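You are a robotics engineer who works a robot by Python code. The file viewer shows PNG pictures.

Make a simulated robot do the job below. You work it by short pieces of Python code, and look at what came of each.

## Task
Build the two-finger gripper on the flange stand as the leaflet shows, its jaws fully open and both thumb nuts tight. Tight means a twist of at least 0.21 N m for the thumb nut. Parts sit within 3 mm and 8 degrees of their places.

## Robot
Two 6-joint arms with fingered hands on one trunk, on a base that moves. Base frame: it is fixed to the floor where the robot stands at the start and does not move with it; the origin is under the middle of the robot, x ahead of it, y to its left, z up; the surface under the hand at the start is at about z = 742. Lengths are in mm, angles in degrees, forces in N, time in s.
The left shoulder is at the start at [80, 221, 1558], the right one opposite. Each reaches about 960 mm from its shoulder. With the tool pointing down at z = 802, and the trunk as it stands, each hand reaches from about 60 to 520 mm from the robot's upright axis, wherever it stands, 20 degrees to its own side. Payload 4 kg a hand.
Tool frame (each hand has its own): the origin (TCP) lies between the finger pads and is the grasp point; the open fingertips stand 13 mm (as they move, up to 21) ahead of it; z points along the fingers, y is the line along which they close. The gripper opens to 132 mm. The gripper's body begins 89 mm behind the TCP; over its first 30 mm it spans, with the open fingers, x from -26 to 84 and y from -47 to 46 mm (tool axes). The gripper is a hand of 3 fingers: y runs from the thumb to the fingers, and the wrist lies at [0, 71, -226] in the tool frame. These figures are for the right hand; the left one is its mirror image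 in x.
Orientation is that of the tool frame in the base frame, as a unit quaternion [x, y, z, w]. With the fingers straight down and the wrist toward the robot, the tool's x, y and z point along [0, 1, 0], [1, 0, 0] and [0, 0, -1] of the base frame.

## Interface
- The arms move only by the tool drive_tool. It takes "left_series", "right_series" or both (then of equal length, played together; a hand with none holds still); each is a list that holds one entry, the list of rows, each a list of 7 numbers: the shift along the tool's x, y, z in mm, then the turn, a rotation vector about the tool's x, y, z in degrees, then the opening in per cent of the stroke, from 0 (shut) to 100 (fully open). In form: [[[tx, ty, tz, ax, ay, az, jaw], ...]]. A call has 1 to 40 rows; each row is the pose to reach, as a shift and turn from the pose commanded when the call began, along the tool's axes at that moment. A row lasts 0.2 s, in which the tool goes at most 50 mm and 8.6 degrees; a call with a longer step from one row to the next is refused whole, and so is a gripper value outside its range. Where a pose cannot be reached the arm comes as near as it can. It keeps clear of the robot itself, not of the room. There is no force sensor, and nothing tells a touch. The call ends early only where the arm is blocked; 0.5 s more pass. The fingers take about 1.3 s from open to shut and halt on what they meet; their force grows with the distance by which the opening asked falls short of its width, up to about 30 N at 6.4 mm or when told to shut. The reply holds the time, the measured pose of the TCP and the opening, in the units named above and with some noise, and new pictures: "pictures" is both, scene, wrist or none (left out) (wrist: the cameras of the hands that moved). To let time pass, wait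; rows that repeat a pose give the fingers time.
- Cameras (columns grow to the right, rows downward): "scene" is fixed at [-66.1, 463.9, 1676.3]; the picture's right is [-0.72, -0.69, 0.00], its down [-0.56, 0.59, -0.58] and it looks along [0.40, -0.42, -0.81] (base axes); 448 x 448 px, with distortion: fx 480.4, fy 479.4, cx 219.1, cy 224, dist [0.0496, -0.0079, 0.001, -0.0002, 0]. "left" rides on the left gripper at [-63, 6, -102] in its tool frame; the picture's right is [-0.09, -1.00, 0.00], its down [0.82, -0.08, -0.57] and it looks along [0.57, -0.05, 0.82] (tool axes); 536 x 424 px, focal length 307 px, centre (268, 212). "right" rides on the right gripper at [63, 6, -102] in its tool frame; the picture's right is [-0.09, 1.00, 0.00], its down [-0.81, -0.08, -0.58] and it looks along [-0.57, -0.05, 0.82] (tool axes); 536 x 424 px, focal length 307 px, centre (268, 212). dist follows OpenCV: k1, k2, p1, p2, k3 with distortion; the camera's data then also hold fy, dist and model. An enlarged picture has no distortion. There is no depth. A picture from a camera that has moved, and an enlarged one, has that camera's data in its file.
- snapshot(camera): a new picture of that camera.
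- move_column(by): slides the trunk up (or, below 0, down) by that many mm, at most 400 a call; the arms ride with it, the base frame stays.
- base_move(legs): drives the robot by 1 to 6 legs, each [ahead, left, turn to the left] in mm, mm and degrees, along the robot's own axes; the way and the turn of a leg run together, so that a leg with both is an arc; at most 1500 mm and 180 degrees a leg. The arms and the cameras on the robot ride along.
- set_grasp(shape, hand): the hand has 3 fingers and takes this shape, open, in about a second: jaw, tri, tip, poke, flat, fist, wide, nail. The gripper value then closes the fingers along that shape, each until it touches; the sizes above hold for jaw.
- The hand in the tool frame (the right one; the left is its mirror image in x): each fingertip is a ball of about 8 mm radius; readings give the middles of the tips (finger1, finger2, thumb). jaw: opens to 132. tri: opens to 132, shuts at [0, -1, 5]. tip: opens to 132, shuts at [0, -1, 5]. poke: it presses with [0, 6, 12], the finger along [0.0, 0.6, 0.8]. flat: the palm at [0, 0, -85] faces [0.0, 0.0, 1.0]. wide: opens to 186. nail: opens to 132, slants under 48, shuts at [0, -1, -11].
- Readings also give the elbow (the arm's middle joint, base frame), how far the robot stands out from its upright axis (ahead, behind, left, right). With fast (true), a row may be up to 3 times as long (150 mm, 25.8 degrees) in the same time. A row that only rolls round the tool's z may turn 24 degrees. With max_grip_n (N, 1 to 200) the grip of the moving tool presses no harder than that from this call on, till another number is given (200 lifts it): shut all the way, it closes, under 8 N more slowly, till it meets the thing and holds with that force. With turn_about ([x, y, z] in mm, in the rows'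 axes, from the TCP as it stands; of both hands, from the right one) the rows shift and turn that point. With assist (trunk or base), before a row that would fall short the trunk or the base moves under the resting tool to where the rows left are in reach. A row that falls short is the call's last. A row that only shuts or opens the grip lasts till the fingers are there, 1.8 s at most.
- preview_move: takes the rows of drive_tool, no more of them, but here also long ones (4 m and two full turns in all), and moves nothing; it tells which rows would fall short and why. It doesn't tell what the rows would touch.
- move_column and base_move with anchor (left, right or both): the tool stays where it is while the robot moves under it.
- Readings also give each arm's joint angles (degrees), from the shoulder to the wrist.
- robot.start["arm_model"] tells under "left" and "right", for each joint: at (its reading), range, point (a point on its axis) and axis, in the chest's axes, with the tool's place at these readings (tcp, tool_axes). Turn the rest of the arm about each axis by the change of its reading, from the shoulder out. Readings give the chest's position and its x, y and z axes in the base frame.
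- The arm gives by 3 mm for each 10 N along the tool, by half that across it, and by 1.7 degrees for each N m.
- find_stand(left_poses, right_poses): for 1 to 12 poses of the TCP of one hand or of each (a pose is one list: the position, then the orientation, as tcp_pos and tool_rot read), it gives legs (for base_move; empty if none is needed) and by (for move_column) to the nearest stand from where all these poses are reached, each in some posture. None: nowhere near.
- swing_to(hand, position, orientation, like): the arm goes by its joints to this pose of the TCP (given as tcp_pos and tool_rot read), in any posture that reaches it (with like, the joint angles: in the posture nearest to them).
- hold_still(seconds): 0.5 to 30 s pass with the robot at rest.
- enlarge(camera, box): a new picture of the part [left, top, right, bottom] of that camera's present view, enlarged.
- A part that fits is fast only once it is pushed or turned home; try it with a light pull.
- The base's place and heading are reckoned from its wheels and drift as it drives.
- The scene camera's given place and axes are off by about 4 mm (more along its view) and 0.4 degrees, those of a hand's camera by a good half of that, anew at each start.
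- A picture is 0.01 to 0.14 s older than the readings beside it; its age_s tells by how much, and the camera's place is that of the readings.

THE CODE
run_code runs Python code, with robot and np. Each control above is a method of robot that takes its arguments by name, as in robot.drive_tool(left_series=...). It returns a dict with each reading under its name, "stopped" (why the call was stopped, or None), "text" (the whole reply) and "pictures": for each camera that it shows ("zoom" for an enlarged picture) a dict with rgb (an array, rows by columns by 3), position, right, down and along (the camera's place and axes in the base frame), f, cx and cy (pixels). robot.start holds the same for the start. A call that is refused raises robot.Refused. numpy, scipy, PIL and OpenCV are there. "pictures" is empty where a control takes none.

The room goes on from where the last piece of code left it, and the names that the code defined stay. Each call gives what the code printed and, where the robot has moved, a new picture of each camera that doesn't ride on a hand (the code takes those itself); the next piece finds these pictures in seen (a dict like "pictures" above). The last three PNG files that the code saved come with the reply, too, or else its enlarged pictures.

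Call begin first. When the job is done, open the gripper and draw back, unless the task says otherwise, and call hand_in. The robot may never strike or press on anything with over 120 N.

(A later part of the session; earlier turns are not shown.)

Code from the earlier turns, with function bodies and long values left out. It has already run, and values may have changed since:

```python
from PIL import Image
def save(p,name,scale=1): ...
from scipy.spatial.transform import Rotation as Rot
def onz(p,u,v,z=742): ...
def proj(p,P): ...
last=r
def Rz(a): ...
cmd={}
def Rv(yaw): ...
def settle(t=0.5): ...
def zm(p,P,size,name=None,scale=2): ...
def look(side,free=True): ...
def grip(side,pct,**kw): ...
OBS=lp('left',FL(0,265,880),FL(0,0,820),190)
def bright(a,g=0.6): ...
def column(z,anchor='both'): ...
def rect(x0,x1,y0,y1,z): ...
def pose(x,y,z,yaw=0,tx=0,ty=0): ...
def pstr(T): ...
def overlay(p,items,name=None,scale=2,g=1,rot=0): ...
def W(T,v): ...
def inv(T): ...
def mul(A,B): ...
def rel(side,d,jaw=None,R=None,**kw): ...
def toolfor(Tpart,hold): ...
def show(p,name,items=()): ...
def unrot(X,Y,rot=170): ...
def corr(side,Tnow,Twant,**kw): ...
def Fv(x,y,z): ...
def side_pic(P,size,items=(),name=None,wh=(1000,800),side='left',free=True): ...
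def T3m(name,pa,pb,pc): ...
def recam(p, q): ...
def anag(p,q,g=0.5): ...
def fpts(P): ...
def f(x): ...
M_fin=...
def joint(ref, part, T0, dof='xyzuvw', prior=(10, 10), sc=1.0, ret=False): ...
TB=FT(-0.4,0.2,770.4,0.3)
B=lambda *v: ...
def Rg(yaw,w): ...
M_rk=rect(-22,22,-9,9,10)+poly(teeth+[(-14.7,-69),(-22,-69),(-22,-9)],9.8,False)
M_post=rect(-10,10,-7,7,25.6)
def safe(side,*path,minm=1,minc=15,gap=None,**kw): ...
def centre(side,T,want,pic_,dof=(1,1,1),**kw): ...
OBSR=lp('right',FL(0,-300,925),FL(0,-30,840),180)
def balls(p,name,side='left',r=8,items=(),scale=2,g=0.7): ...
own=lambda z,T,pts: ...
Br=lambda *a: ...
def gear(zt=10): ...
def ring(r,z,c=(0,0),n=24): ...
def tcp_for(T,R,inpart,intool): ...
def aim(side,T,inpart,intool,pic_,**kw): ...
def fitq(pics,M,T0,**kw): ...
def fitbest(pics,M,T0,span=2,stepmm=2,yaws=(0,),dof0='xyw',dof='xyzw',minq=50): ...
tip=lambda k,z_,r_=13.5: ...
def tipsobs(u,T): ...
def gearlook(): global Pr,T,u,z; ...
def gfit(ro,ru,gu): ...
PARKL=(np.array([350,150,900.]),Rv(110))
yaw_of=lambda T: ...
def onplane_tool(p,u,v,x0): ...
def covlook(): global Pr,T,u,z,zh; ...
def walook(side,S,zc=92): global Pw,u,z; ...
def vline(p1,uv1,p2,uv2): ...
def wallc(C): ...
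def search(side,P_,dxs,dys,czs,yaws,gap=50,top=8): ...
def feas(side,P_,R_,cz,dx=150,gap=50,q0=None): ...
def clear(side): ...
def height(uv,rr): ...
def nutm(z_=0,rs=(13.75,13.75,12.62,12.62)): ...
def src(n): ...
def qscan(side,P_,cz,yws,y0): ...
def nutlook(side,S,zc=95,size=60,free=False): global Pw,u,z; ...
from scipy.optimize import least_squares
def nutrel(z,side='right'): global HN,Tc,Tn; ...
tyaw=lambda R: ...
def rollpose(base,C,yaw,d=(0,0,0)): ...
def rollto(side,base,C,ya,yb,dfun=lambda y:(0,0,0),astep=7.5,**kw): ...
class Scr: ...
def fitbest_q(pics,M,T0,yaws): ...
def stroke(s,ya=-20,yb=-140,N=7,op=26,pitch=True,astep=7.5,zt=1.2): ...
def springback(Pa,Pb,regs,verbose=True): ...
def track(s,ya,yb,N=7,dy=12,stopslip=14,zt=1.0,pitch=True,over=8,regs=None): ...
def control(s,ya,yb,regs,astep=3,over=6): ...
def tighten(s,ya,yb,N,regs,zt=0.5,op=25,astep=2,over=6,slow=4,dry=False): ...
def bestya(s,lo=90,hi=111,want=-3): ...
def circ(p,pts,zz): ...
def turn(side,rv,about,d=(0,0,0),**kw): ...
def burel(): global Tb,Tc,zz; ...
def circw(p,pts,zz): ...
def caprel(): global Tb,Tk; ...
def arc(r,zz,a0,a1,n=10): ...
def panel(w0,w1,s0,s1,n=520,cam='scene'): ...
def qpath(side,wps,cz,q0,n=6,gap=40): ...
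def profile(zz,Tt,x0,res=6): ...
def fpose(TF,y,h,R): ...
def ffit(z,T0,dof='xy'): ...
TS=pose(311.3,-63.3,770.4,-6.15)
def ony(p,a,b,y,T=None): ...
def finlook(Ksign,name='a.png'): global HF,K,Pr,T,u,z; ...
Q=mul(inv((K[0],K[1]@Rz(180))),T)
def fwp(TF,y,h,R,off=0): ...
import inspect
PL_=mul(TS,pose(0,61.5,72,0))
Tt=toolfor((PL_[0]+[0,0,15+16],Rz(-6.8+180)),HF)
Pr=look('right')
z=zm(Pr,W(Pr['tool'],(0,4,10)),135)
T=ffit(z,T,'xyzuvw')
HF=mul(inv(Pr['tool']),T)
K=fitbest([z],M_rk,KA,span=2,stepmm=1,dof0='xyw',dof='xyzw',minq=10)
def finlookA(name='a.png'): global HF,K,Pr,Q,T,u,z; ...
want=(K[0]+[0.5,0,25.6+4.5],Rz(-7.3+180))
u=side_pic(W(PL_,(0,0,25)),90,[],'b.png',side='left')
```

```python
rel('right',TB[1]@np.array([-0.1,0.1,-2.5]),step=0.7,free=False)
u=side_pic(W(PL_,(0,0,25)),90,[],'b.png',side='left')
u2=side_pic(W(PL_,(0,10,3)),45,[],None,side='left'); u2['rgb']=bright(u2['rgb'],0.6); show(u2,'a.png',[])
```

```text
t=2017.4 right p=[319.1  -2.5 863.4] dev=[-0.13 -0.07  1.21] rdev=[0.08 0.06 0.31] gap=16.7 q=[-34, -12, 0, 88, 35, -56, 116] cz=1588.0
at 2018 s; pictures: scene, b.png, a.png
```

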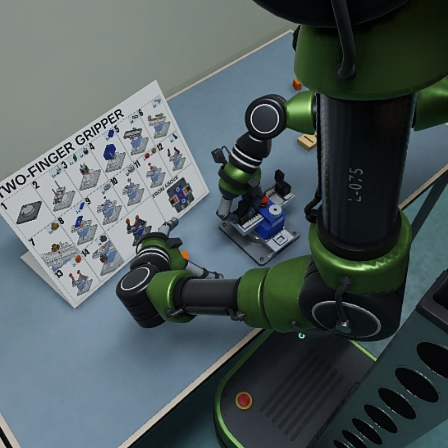

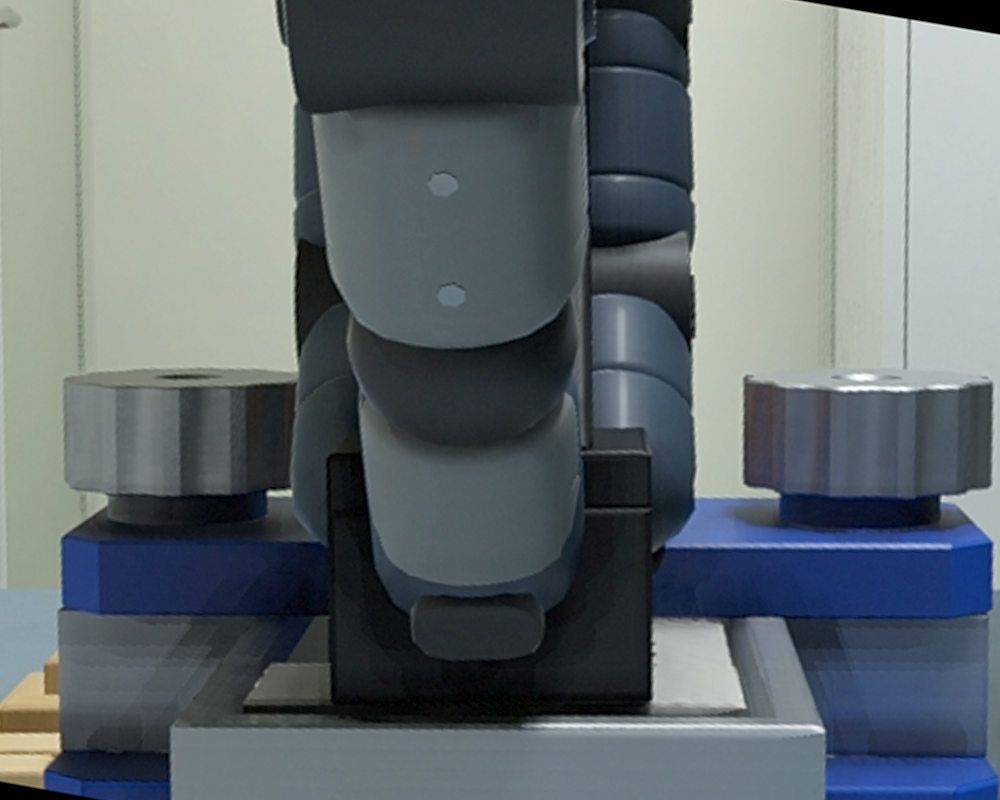

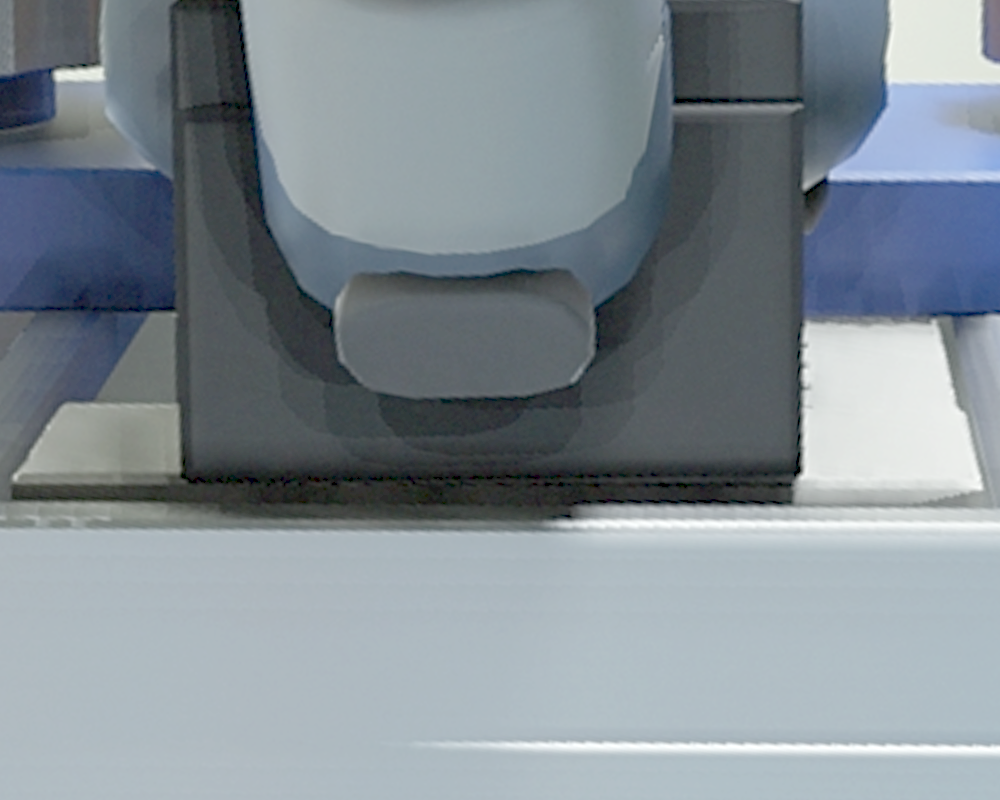

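```python
rel('right',TB[1]@np.array([-0.4,0.0,-1.5]),step=0.5,free=False)
u=side_pic(W(PL_,(0,0,25)),90,[],'b.png',side='left')
u2=side_pic(W(PL_,(0,10,3)),45,[],None,side='left'); u2['rgb']=bright(u2['rgb'],0.6); show(u2,'a.png',[])
```

```text
t=2019.4 right p=[318.7  -2.4 863. ] dev=[-0.13 -0.    2.31] rdev=[ 0.19 -0.06  0.2 ] gap=16.7 q=[-34, -12, 0, 88, 35, -56, 116] cz=1587.7
at 2021 s; pictures: scene, b.png, a.png
```

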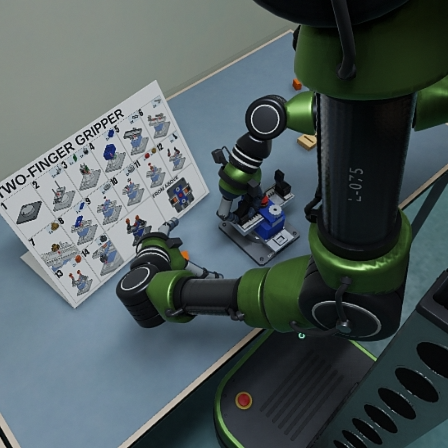

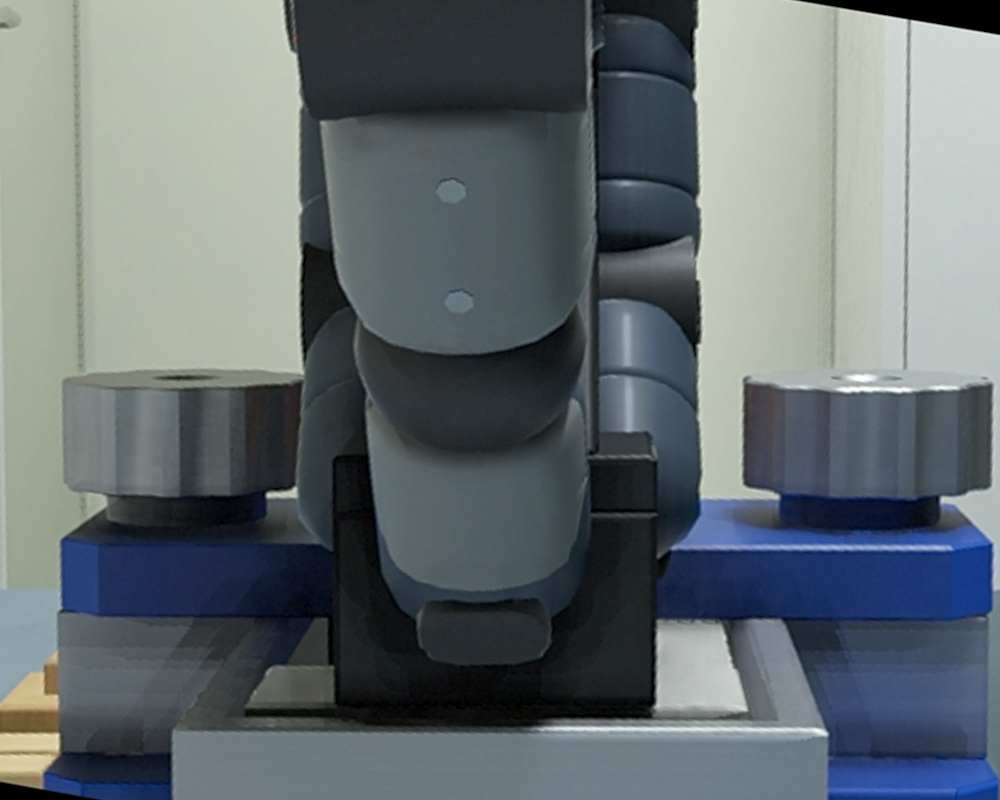

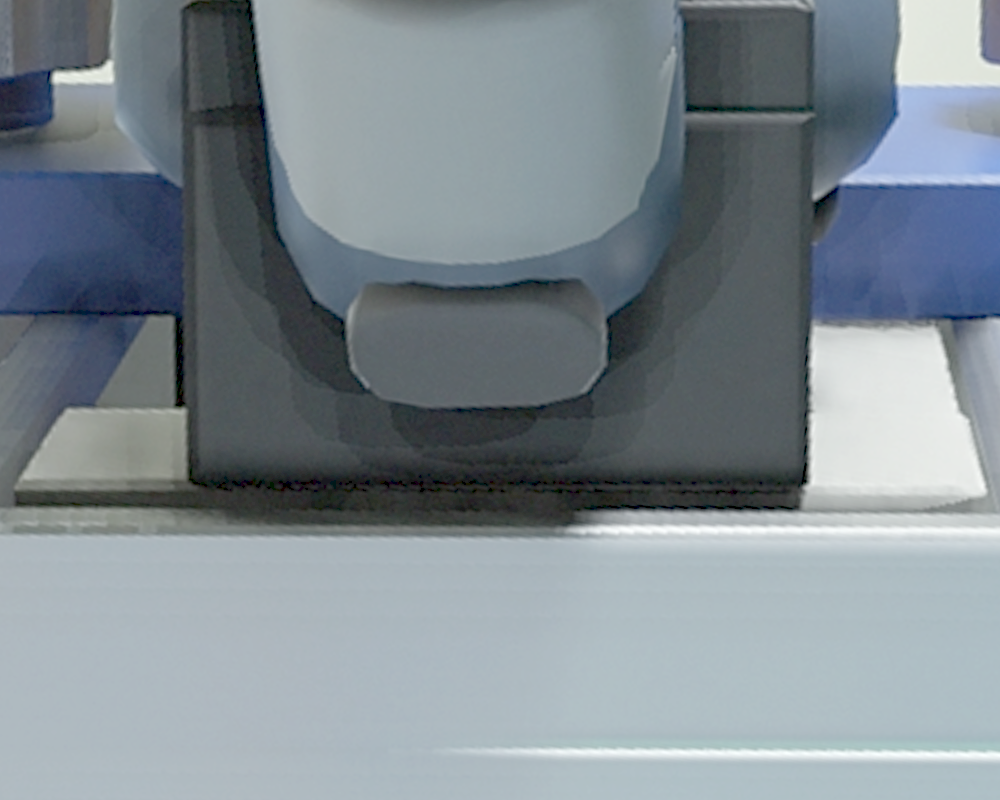

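```python
rel('right',(0,0,1.3),step=0.7,free=False,quiet=True)
grip('right',24)
finlookA()
TF2=(T[0].copy(),Rz(yaw_of(T))); Rf=cmd['right'][1]
off=cmd['right'][0]-Pr['tool'][0]
print(pstr(TF2),off)
grip('right',29)
safe('right',fwp(TF2,1,26,Rf,off),fwp(TF2,12,50,Rf,off),fwp(TF2,14,108,Rf,off),gap=42,step=6)
Pr=look('right'); z=zm(Pr,W(TS,(0,5,90)),200); save(z['rgb'],'a.png') if False else show(z,'a.png',[])
u=side_pic(W(PL_,(0,0,35)),130,[],'b.png',side='left')
```

```text
grip 24 gap 32.0 [[12.4, 22.9, 4.6], [-11.8, 23.2, 5.0], [-0.1, -25.8, 4.5]] 
fin [319.47  -2.41 840.91] yaw 173.79 tilt(x,y) 1.36,-1.73 40.0
fin [319.48  -2.48 840.99] yaw 173.86 tilt(x,y) 1.24,-1.63 40.0
best [319.66  -2.9  831.06] yaw -7.30 tilt(x,y) -0.00,0.00 24.0
foot in post frame (turned 180) [  0.23  -0.4  -15.67] yaw 1.16 tilt(x,y) -1.44,1.46 hold [-1.63 -0.85  4.94]
[319.48  -2.48 840.99] yaw 173.86 tilt(x,y) -0.00,0.00 [-1.88  1.22  0.08]
 grip 29 gap 38.3 [[12.5, 27.3, 4.9], [-11.7, 27.5, 5.1], [0.6, -28.2, 3.7]] 
t=2027.2 right p=[315.7 -14.8 955.4] dev=[-0.75  0.19  1.84] rdev=[ 0.07 -0.05  0.31] gap=38.4 q=[-32, -16, 0, 107, 32, -70, 123] cz=1587.7
at 2028 s; pictures: scene, a.png, b.png
```

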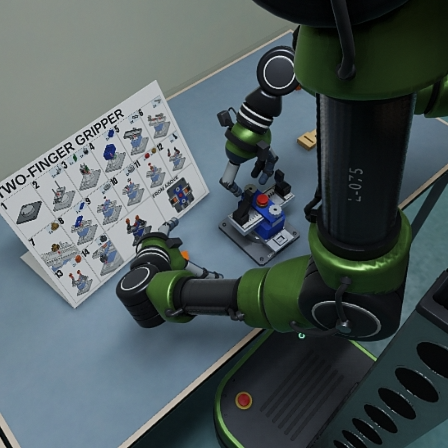

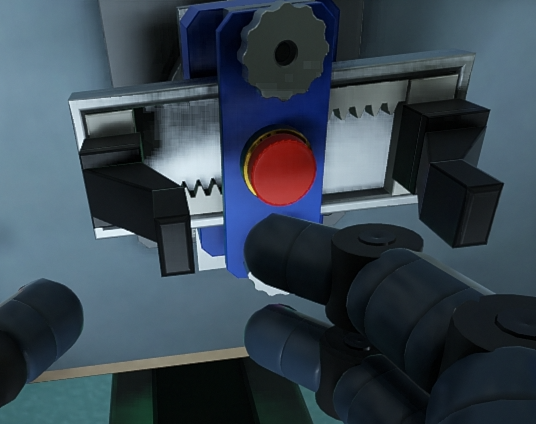

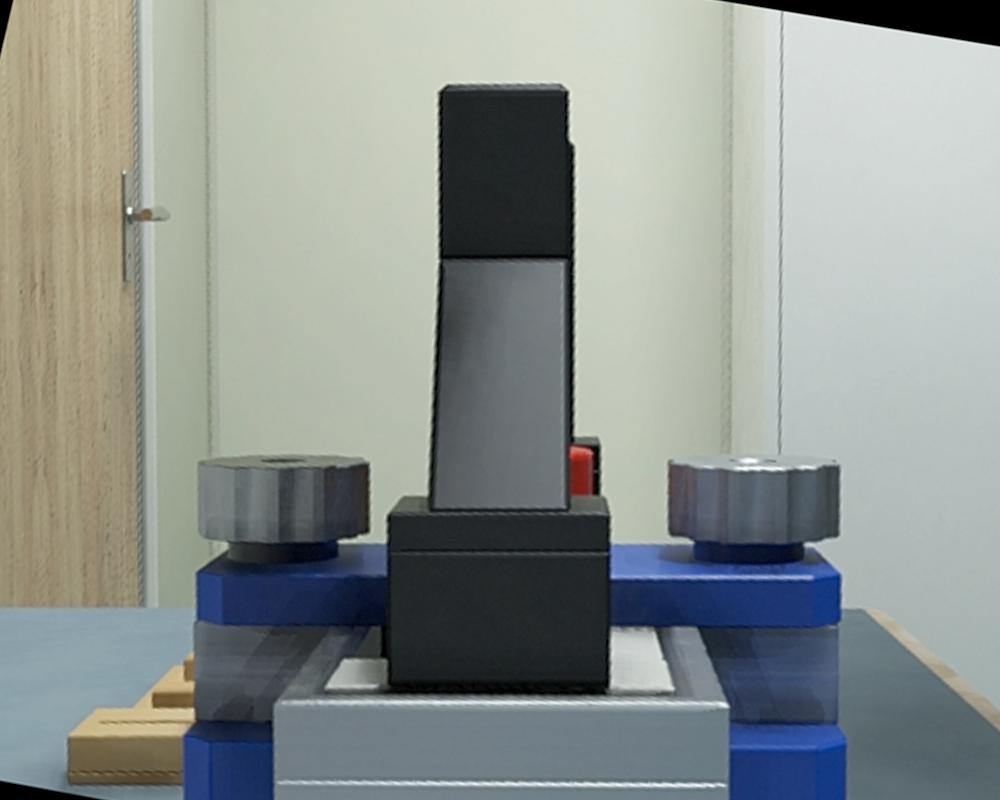

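```python
print('A tip top',ony(u,504,88,47.5),'A tip base',ony(u,504,258,47.5),'B tip top',ony(u,572,143,-37.7),'A foot top',ony(u,600,512,72.4),'B foot top',ony(u,590,442,-50.6))
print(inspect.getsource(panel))
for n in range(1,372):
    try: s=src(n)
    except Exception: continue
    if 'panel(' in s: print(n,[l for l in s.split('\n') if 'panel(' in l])
```

```text
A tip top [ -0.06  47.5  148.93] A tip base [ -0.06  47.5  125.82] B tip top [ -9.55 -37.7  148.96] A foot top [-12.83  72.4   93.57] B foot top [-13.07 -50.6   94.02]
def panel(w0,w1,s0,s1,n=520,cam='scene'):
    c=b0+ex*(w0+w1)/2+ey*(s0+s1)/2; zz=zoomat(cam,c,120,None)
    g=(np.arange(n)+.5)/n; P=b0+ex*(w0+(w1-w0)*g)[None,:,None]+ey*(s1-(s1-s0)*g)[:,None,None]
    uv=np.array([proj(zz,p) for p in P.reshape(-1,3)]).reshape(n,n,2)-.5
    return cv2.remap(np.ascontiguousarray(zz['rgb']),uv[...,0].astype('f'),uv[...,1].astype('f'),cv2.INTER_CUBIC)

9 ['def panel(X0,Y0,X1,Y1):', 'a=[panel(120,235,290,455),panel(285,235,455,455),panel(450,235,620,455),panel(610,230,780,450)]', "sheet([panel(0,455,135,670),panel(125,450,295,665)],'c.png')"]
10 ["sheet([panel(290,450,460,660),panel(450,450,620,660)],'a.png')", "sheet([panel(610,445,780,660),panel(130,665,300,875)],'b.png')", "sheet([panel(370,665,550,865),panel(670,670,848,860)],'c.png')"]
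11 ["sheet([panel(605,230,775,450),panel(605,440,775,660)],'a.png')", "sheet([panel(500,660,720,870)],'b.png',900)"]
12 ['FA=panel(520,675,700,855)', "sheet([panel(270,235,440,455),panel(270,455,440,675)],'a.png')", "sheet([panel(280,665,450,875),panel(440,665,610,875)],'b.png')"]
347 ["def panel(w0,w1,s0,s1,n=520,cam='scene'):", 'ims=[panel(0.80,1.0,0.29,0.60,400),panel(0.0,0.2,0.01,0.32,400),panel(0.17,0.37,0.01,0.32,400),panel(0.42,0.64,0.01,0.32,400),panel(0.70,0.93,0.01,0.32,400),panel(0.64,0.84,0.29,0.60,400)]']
at 2028 s; pictures: none, as the robot has not moved
```

```python
safe('right',((330,-30,975),Rv(-97)),((350,-220,975),Rv(-97)),((400,-300,900),Rv(-97)),gap=42,step=25)
print(PARKL)
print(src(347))
```

```text
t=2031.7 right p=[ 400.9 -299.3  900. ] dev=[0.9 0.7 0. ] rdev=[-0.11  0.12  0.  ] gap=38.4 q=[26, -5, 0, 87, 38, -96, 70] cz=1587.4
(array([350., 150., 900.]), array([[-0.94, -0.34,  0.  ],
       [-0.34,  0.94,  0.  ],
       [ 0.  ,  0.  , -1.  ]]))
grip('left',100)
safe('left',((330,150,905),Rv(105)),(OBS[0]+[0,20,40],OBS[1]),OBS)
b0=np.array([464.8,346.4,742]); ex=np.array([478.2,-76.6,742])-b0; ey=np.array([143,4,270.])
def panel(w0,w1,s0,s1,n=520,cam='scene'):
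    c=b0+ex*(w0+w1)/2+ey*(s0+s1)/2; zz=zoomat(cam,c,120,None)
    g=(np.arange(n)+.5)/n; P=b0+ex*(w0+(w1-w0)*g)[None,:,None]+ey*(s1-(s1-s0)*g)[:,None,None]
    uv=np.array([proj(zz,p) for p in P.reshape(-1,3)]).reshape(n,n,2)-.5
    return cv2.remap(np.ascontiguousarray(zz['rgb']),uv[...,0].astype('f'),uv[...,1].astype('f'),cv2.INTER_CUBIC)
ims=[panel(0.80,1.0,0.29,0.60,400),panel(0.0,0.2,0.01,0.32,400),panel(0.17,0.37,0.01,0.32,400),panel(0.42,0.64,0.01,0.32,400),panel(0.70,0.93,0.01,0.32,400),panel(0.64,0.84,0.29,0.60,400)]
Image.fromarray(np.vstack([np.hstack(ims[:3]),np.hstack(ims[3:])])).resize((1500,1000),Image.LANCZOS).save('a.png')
at 2032 s; pictures: scene
```

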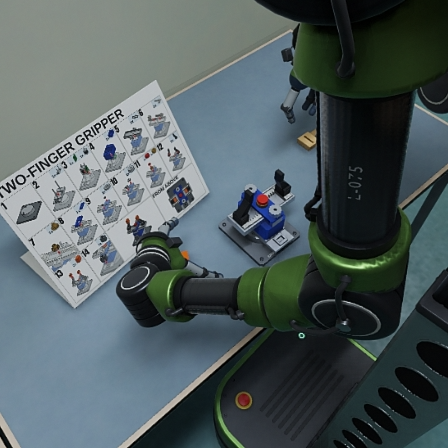

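```python
ims=[panel(0.0,0.2,0.01,0.32,600),panel(0.17,0.37,0.01,0.32,600)]
Image.fromarray(np.hstack(ims)).save('a.png')
ims=[panel(0.42,0.64,0.01,0.32,600),panel(0.70,0.93,0.01,0.32,600)]
Image.fromarray(np.hstack(ims)).save('b.png')
```

```text
at 2032 s; pictures: a.png, b.png
```

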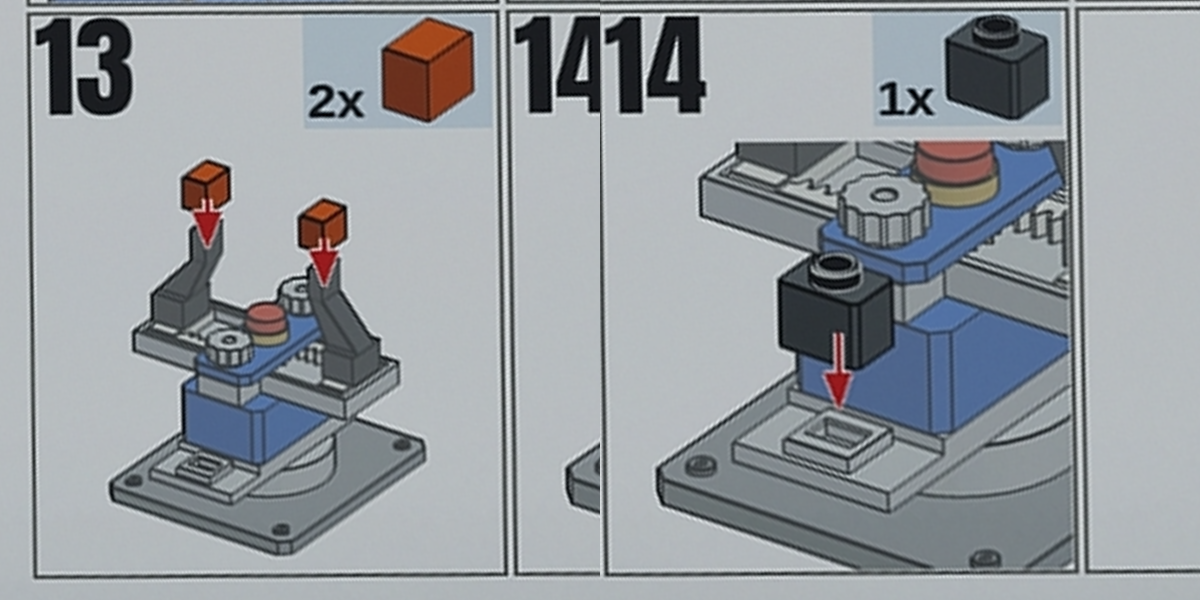

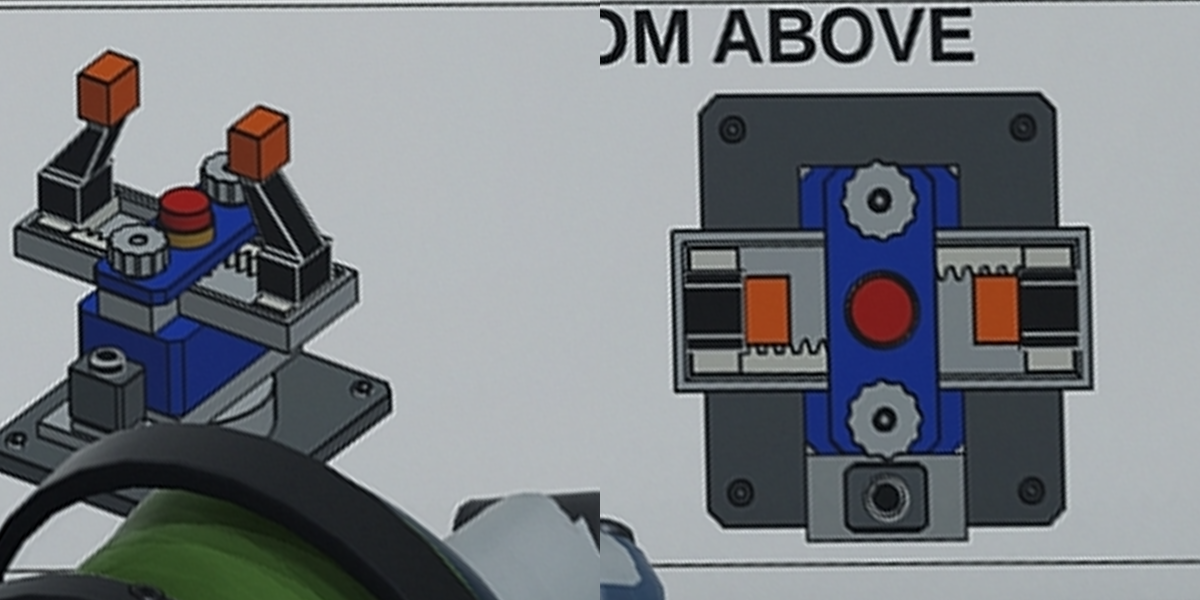

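```python
safe('left',((335,150,880),Rv(105)))
grip('left',30,max_grip_n=8)
column(1530)
safe('left',((365,115,830),Rv(95)),gap=40)
Pl=look('left'); Image.fromarray(Pl['rgb']).save('b.png'); z=zm(Pl,(380,109,755),70); show(z,'a.png',[])
```

```text
t=2034.2 left p=[333.5 150.7 880.6] dev=[-1.5  0.7  0.6] rdev=[-0.2  -0.26 -0.07] gap=130.9 q=[-1, -20, 0, 97, 42, -70, 93] cz=1587.4
 grip 30 gap 37.8 [[-12.2, 27.1, 4.6], [12.0, 27.7, 5.0], [-0.4, -28.6, 4.3]] 
column [4.4, 0.9, 1531.5] None []
t=2038.6 left p=[333.2 151.  880.7] dev=[-1.8  1.   0.7] rdev=[ 0.17 -0.44 -0.07] gap=39.0 q=[-1, -22, 0, 108, 40, -76, 99] cz=1531.5
t=2038.6 right p=[ 400.9 -299.7  900.4] dev=[0.9 0.3 0.4] rdev=[-0.23  0.01  0.  ] gap=38.4 q=[26, -6, 0, 98, 38, -103, 76] cz=1531.5
t=2039.6 left p=[365.  112.8 828.7] dev=[ 0.  -2.2 -1.3] rdev=[ 0.24 -0.22  0.16] gap=39.0 q=[-9, -14, 0, 92, 41, -72, 93] cz=1531.4
at 2040 s; pictures: scene, b.png, a.png
```

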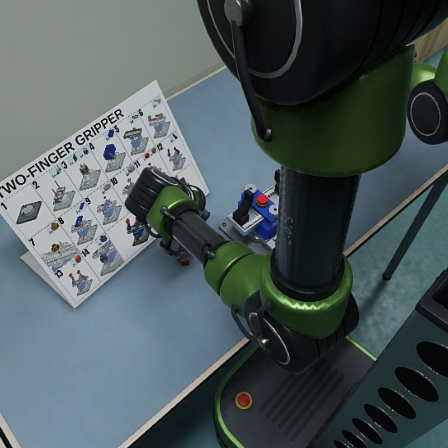

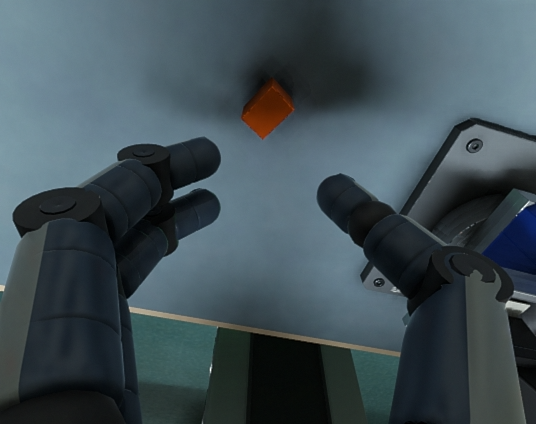

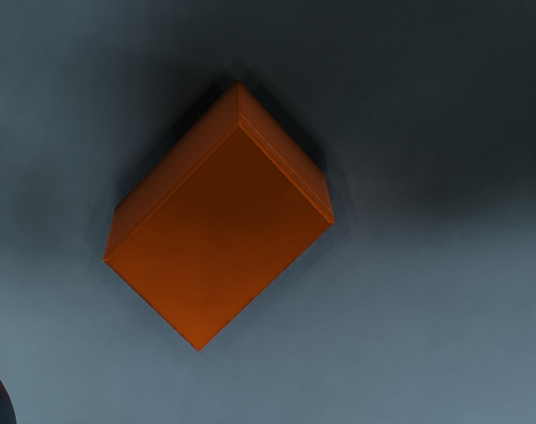

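```python
def boxfit(obs,x0,zb=None):
    # obs: (pic,(sx,sy,top),uv) ; x=(x,y,z,yaw,a,b,h)
    def f(x):
        T=pose(x[0],x[1],x[2],x[3]); res=[]
        for p,(sx,sy,t),uv in obs:
            Wp=W(T,(sx*x[4]/2,sy*x[5]/2,t*x[6])); res+=list((proj(p,Wp)-np.array(uv))*((Wp-p['position'])@p['along'])/p['f'])
        if zb is not None: res.append((x[2]-zb)*0.5)
        return np.array(res)
    r_=least_squares(f,x0); print(np.round(r_.x,2),np.round(r_.fun,2)); return r_.x
for uv in [(240,123),(334,221),(198,351),(103,260)]: print(np.round(onz(z,*uv,767),1))
obs=[(z,(1,1,1),(240,123)),(z,(1,-1,1),(334,221)),(z,(-1,-1,1),(198,351)),(z,(-1,1,1),(103,260)),(z,(1,1,0),(238,82)),(z,(1,-1,0),(324,172)),(z,(-1,1,0),(114,210))]
x=boxfit(obs,[380,109,741.5,-40,24,16,26],741.5)
print(M_fin[:3])
```

```text
[392.9 115.3 767. ]
[383.7 101.9 767. ]
[364.3 115.6 767. ]
[373.9 129.2 767. ]
[377.84 115.36 741.51 -35.29  24.16  16.81  22.61] [ 0.01 -0.32 -0.02  0.05 -0.07  0.04  0.09  0.16  0.02 -0.13 -0.22  0.19  0.19  0.    0.  ]
[(array([-13.84, -10.86,  21.58]), array([ 13.84, -10.86,  21.58])), (array([ 13.84, -10.86,  21.58]), array([13.84, 10.86, 21.58])), (array([13.84, 10.86, 21.58]), array([-13.84,  10.86,  21.58]))]
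at 2040 s; pictures: none, as the robot has not moved
```

```python
TP=pose(*x[:4]); z1=z; obs1=obs
Rp=Rv(yaw_of(TP)+90)
safe('left',(W(TP,(0,0,56)),Rp),gap=40,step=20)
Pl=look('left'); z=zm(Pl,W(TP,(0,0,12)),60); Image.fromarray(bright(z['rgb'],0.7)).resize((1072,848),Image.BICUBIC).save('a.png')
Image.fromarray(Pl['rgb']).save('b.png')
```

```text
t=2041.8 left p=[376.8 116.3 799.1] dev=[-1.04  0.94  1.59] rdev=[ 0.33 -0.1   0.01] gap=39.0 q=[-8, -3, 0, 77, 35, -94, 59] cz=1531.4
at 2042 s; pictures: scene, a.png, b.png
```

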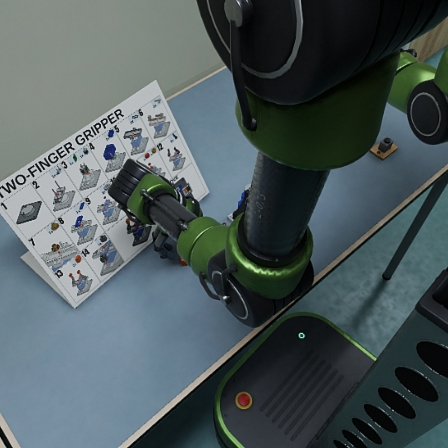

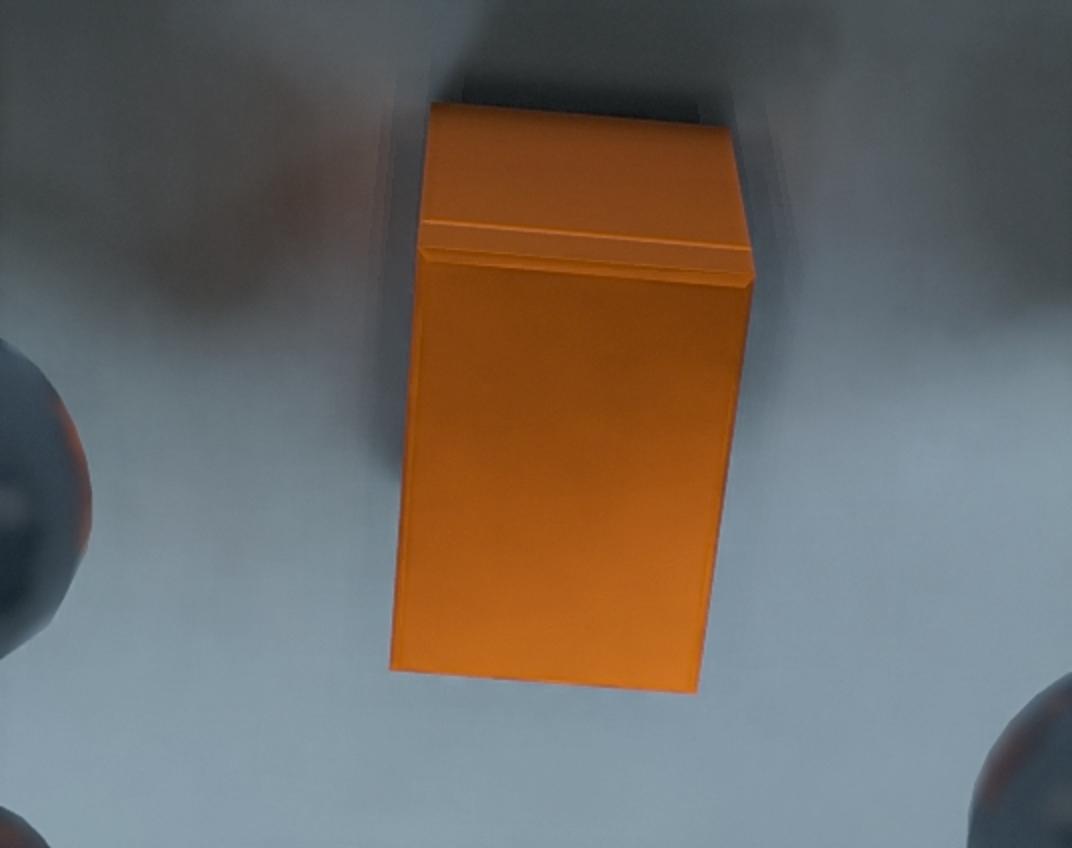

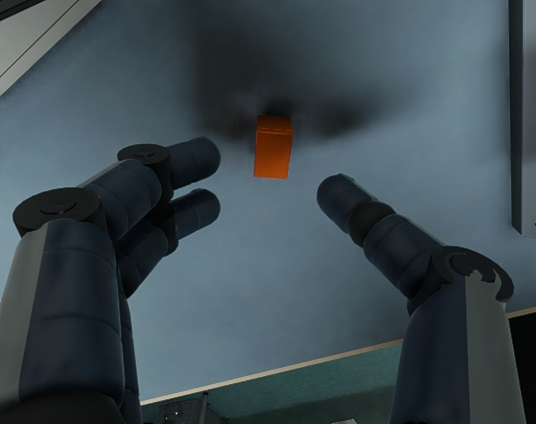

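```python
obs2=[(z,k,np.array(uv)/2) for k,uv in [((1,1,1),(418,248)),((1,-1,1),(756,272)),((-1,-1,1),(698,693)),((-1,1,1),(390,670)),((1,1,0),(431,102)),((1,-1,0),(729,127))]]
x2=boxfit(obs2,x,741.5); x=boxfit(obs1+obs2,x,741.5)
PA,PB,PH=x2[4:7]
def boxm(a,b,h):
    M=rect(-a/2,a/2,-b/2,b/2,h)
    return M
M_pad=rect(-PA/2,PA/2,-PB/2,PB/2,PH)+[(np.array([PA/2,-PB/2,0]),np.array([PA/2,PB/2,0]))]+[(np.array([PA/2,s*PB/2,0]),np.array([PA/2,s*PB/2,PH])) for s in(-1,1)]
TP=pose(*x2[:4]); Rp=Rg(yaw_of(TP)+90,16)
def padfit(z,T0,dof='xyzw',M=None):
    M=M or M_pad; best=None
    for dx in (-1.5,0,1.5):
        for dy in (-1.5,0,1.5):
            T,q_=fitq([z],M,(T0[0]+[dx,dy,0],T0[1]),dof='xy',rng=(1.2,0.7))
            if best is None or q_>best[1]: best=(T,q_)
    T,q_=fitq([z],M,best[0],dof=dof,rng=(0.7,0.5,0.5)); print('pad',pstr(T),q_); return T
GH=PH-7.5
safe('left',(W(TP,(0,0,GH+10))-Rp@np.array([-0.9,0,4.5]),Rp),gap=40,step=8,astep=2)
Pl=look('left'); z=zm(Pl,W(TP,(0,0,15)),75); T=padfit(z,TP); print(W(inv(Pl['tool']),W(T,(0,0,GH))))
balls(z,'a.png','left',items=[(M_pad,T)],g=0.7)
```

```text
[378.43 113.28 741.5  -34.7   24.04  16.99  22.76] [-0.03 -0.09 -0.05  0.09  0.02  0.    0.04  0.    0.   -0.    0.02 -0.    0.  ]
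[376.75 114.72 738.54 -35.05  25.    17.42  21.26] [ 0.42 -0.63  0.56 -0.16  0.43  0.05  0.41  0.1   0.44 -0.04  0.49  0.49  0.38  0.49 -0.35 -0.12 -0.5   0.15 -0.6   0.2  -0.44  0.12 -0.38  0.68
 -0.3   0.79 -1.48]
t=2043.7 left p=[378.1 114.5 771.5] dev=[0.57 0.93 0.25] rdev=[-0.1   0.04  0.01] gap=39.0 q=[-10, -2, 0, 72, 33, -87, 59] cz=1531.4
pad [377.77 113.29 741.84] yaw -35.06 tilt(x,y) -0.00,0.00 95.0
[-0.54 -1.58 14.26]
at 2044 s; pictures: scene, a.png
```

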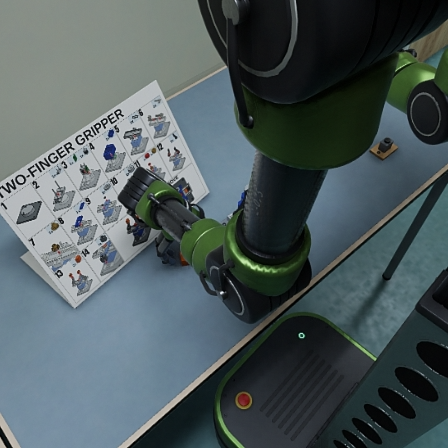

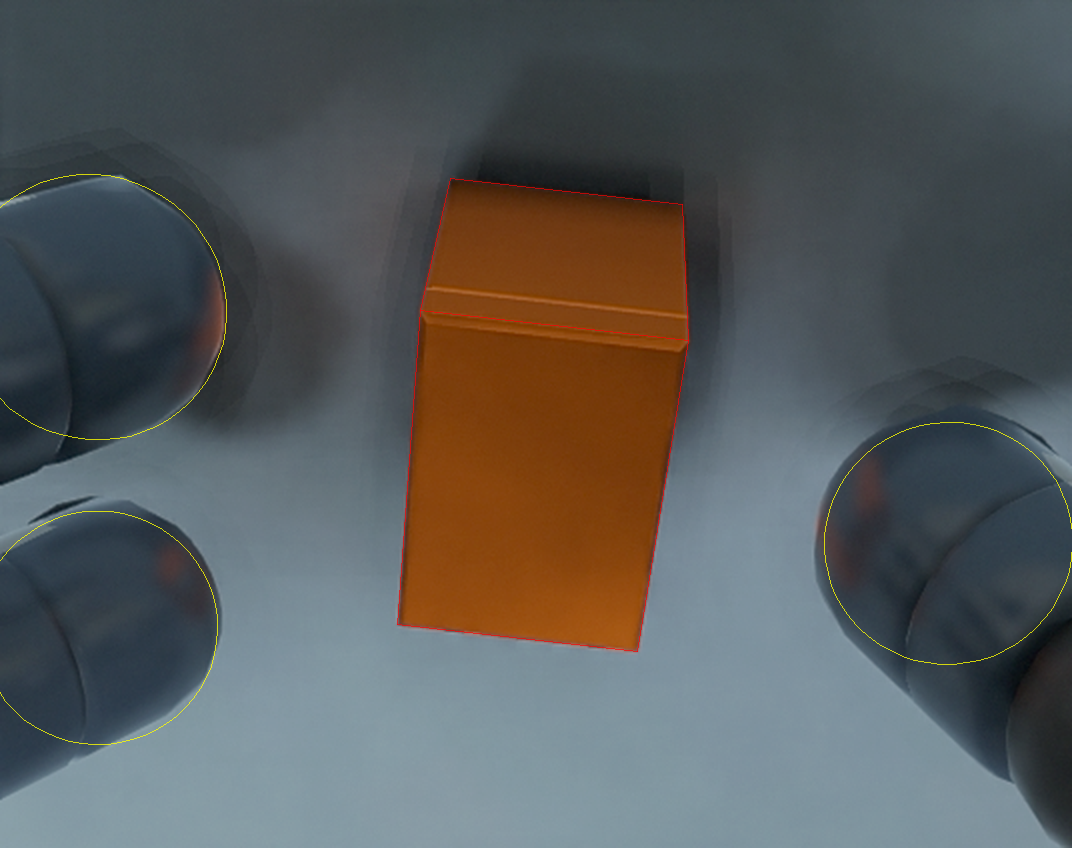

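```python
AIML=(-0.9,0,4.5)
aim('left',T,(0,0,GH),AIML,Pl,step=3)
Pl=look('left'); z=zm(Pl,W(TP,(0,0,15)),75); T=padfit(z,T); h=W(inv(Pl['tool']),W(T,(0,0,GH))); print(h)
if np.linalg.norm(h-AIML)>0.7:
    aim('left',T,(0,0,GH),AIML,Pl,step=2,free=False)
    Pl=look('left',False); z=zm(Pl,W(TP,(0,0,15)),75); T=padfit(z,T); h=W(inv(Pl['tool']),W(T,(0,0,GH))); print(h)
assert np.linalg.norm(h-AIML)<1.5
H0=mul(inv(Pl['tool']),T)
grip('left',0,max_grip_n=8); settle(0.5)
rel('left',(0,0,14),step=3,free=False)
Pl=look('left'); z=zm(Pl,W(Pl['tool'],(0,0,4)),75); T=padfit(z,mul(Pl['tool'],H0),'xyzuvw'); HP=mul(inv(Pl['tool']),T); print(W(HP,(0,0,GH)),last['left_fingertips'],last['left_finger_gap'])
balls(z,'a.png','left',items=[(M_pad,T)],g=0.7)
```

```text
t=2045.3 left p=[377.1 114.1 763.3] dev=[0.23 0.5  1.71] rdev=[-0.05  0.04  0.02] gap=39.0 q=[-10, -2, 0, 70, 33, -86, 58] cz=1531.4
pad [377.71 113.89 741.67] yaw -34.84 tilt(x,y) -0.00,0.00 97.0
[-0.71 -0.18  5.11]
 grip 0 gap 14.1 [[-12.0, 13.9, 5.0], [11.9, 14.5, 5.1], [0.7, -15.8, 4.1]] 
t=2049.1 left p=[376.3 116.1 775.5] dev=[-0.75  1.9  -0.54] rdev=[-0.03  0.04  0.01] gap=14.3 q=[-10, -2, 0, 73, 33, -88, 59] cz=1531.4
pad [377.94 113.89 756.2 ] yaw -35.41 tilt(x,y) -1.65,-0.24 92.0
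[-0.86  0.13  4.28] [[-12.0, 13.9, 5.0], [11.9, 15.3, 4.7], [0.7, -15.8, 4.1]] 14.3
at 2050 s; pictures: scene, a.png
```

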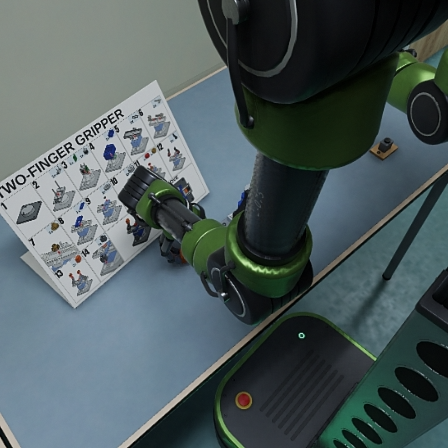

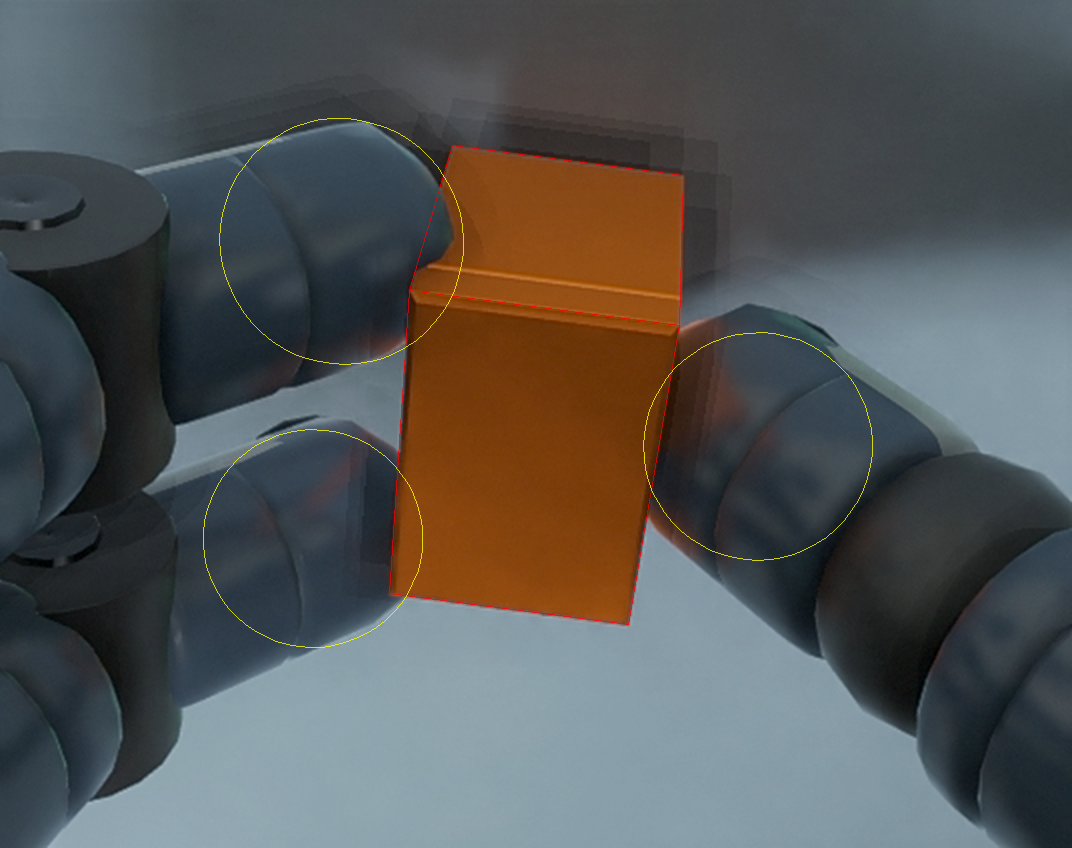

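```python
safe('left',((372,120,830),cmd['left'][1]),((360,125,880),Rg(83,16)),step=15,gap=20)
column(1590)
cam=lambda T,s: W(T,(63 if s=='right' else -63,6,-102))
print(OBSR, W(inv(TS),cam(OBSR,'right')), OBSR[1]@np.array([-0.57,-0.05,0.82]))
print(W(inv(TS),cam(OBS,'left')), OBS[1]@np.array([0.57,-0.05,0.82]))
for dz in (0,30,50,70):
    print(dz,feas('right',OBSR[0]+[0,0,dz],OBSR[1],1587,dx=0,q0=np.array([52,-20,0,88,58,-74,122.])))
```

```text
t=2051.8 left p=[360.5 124.7 880.5] dev=[ 0.5 -0.3  0.5] rdev=[-0.26 -0.    0.  ] gap=13.7 q=[-8, -14, 0, 102, 37, -88, 90] cz=1532.3
column [3.8, 1.5, 1587.6] None []
t=2054.0 left p=[360.  125.1 879.6] dev=[ 0.   0.1 -0.4] rdev=[-0.26  0.01 -0.22] gap=13.7 q=[-8, -12, 0, 91, 37, -81, 84] cz=1587.6
t=2054.0 right p=[ 401.3 -299.3  900.1] dev=[ 0.47  0.42 -0.27] rdev=[-0.19  0.01  0.  ] gap=38.4 q=[26, -5, 0, 87, 38, -96, 70] cz=1587.6
(array([ 295.49, -251.76,  882.28]), array([[ 0.02, -1.  ,  0.05],
       [-0.8 ,  0.01,  0.6 ],
       [-0.6 , -0.06, -0.8 ]])) [   6.37 -301.23  154.6 ] [ 0.08  0.95 -0.3 ]
[ -5.36 263.65 109.6 ] [-0.09 -0.97 -0.22]
0 (41, 254, 488)
30 (38, 265, 488)
50 (36, 272, 488)
70 (35, 280, 488)
at 2054 s; pictures: scene
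```

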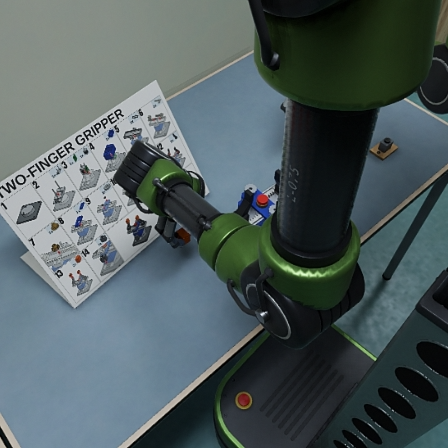

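```python
grip('right',100,max_grip_n=200)
safe('right',(OBSR[0]+[0,-10,25],OBSR[1]),OBSR)
Rt=Rot.from_euler('x',-42,degrees=True).as_matrix()@Rv(84)
print(Rt[:,2])
safe('left',((345,120,930),Rg(83,16)),((330,95,950),Rt),gap=20,step=20,astep=5)
Pr=look('right'); z=zm(Pr,W(cmd['left'],(0,0,18)),60); Image.fromarray(bright(z['rgb'],0.7)).resize((1072,848),Image.BICUBIC).save('a.png')
```

```text
grip 100 gap 130.7 [[12.3, 72.8, 5.1], [-11.9, 74.3, 5.0], [0.2, -74.6, 3.9]] 
t=2058.4 right p=[ 293.5 -252.2  882.7] dev=[-1.99 -0.44  0.42] rdev=[ 0.21  0.19 -0.29] gap=130.2 q=[53, -20, 0, 88, 58, -75, 121] cz=1587.6
[ 0.   -0.67 -0.74]
t=2061.4 left p=[329.6  95.7 949.5] dev=[-0.4  0.7 -0.5] rdev=[-0.13 -0.07 -0.12] gap=12.6 q=[17, -13, 0, 85, 75, -107, 64] cz=1587.8
at 2062 s; pictures: scene, a.png
```

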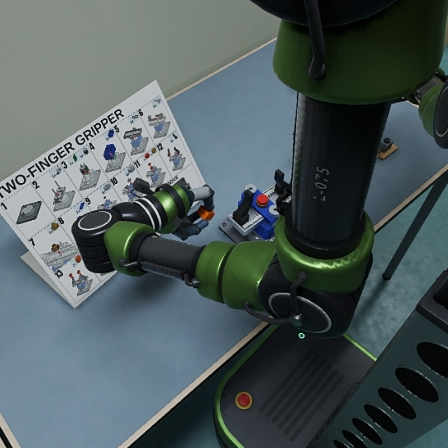

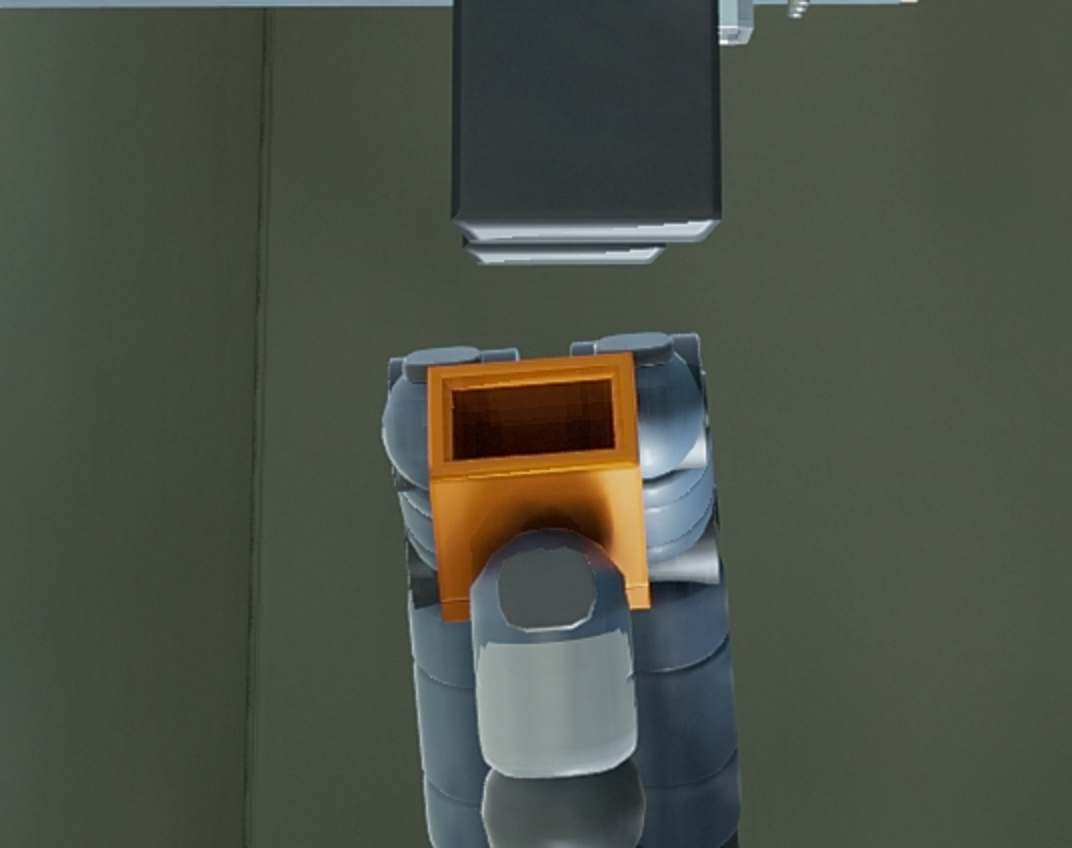

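```python
safe('left',((335,90,958),Rg(83,16)),gap=20,step=20,astep=5)
OBSR2=(OBSR[0]+[-8,20,48],OBSR[1])
safe('right',OBSR2)
Pl=look('left'); z=zm(Pl,W(Pl['tool'],(0,0,4)),75); T=padfit(z,mul(Pl['tool'],HP),'xyzuvw'); HP=mul(inv(Pl['tool']),T); print(W(HP,(0,0,GH)))
TIPA=mul(TS,pose(0,42.6,148.9,-0.6))
Tt=toolfor((TIPA[0]+[0,0,12],TIPA[1]),HP); print(pstr(Tt))
safe('left',(Tt[0]+[0,25,6],Tt[1]),Tt,gap=20,step=12)
Pl=look('left'); z=zm(Pl,W(Pl['tool'],(0,0,14)),90); T=padfit(z,mul(Pl['tool'],HP),'xyzuvw'); HP=mul(inv(Pl['tool']),T)
TFa=mul(TS,pose(0,61.5,72.5,180-0.6))
overlay(z,[(M_pad,T),(M_fin,TFa)],'a.png',g=0.55)
u=side_pic(W(TIPA,(0,0,8)),70,[],'b.png',side='right')
```

```text
t=2064.4 left p=[335.9  89.  958.2] dev=[ 0.9 -1.   0.2] rdev=[ 0.18 -0.25 -0.12] gap=12.6 q=[-17, -17, 0, 108, 36, -85, 98] cz=1587.8
Traceback (most recent call last):
  File "code392", line 3, in <module>
    safe('right',OBSR2)
    ~~~~^^^^^^^^^^^^^^^
  File "code116", line 15, in safe
    if 'fall short' in t: raise RuntimeError('NOT RUN: %s %s'%(t.split('\n')[0],[(round(a),round(b),round(c)) for a,b,c in o]))
                          ^^^^^^^^^^^^^^^^^^^^^^^^^^^^^^^^^^^^^^^^^^^^^^^^^^^^^^^^^^^^^^^^^^^^^^^^^^^^^^^^^^^^^^^^^^^^^^^^^^^^^
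RuntimeError: NOT RUN: right hand would fall short: row 2 (row 2: the arm would meet the robot's body; short by 6.0 mm and 0.0 degrees; no clear posture reaches the last pose from here; it does with the base 100.0 mm ahead and 0.0 to the left; it does with the tool turned by [0.0, -12.0, -9.0] degrees about the base axes; with assist the robot looks for a place from which the rows are in reach) [(39, 238, 0)]
at 2064 s; pictures: scene
```

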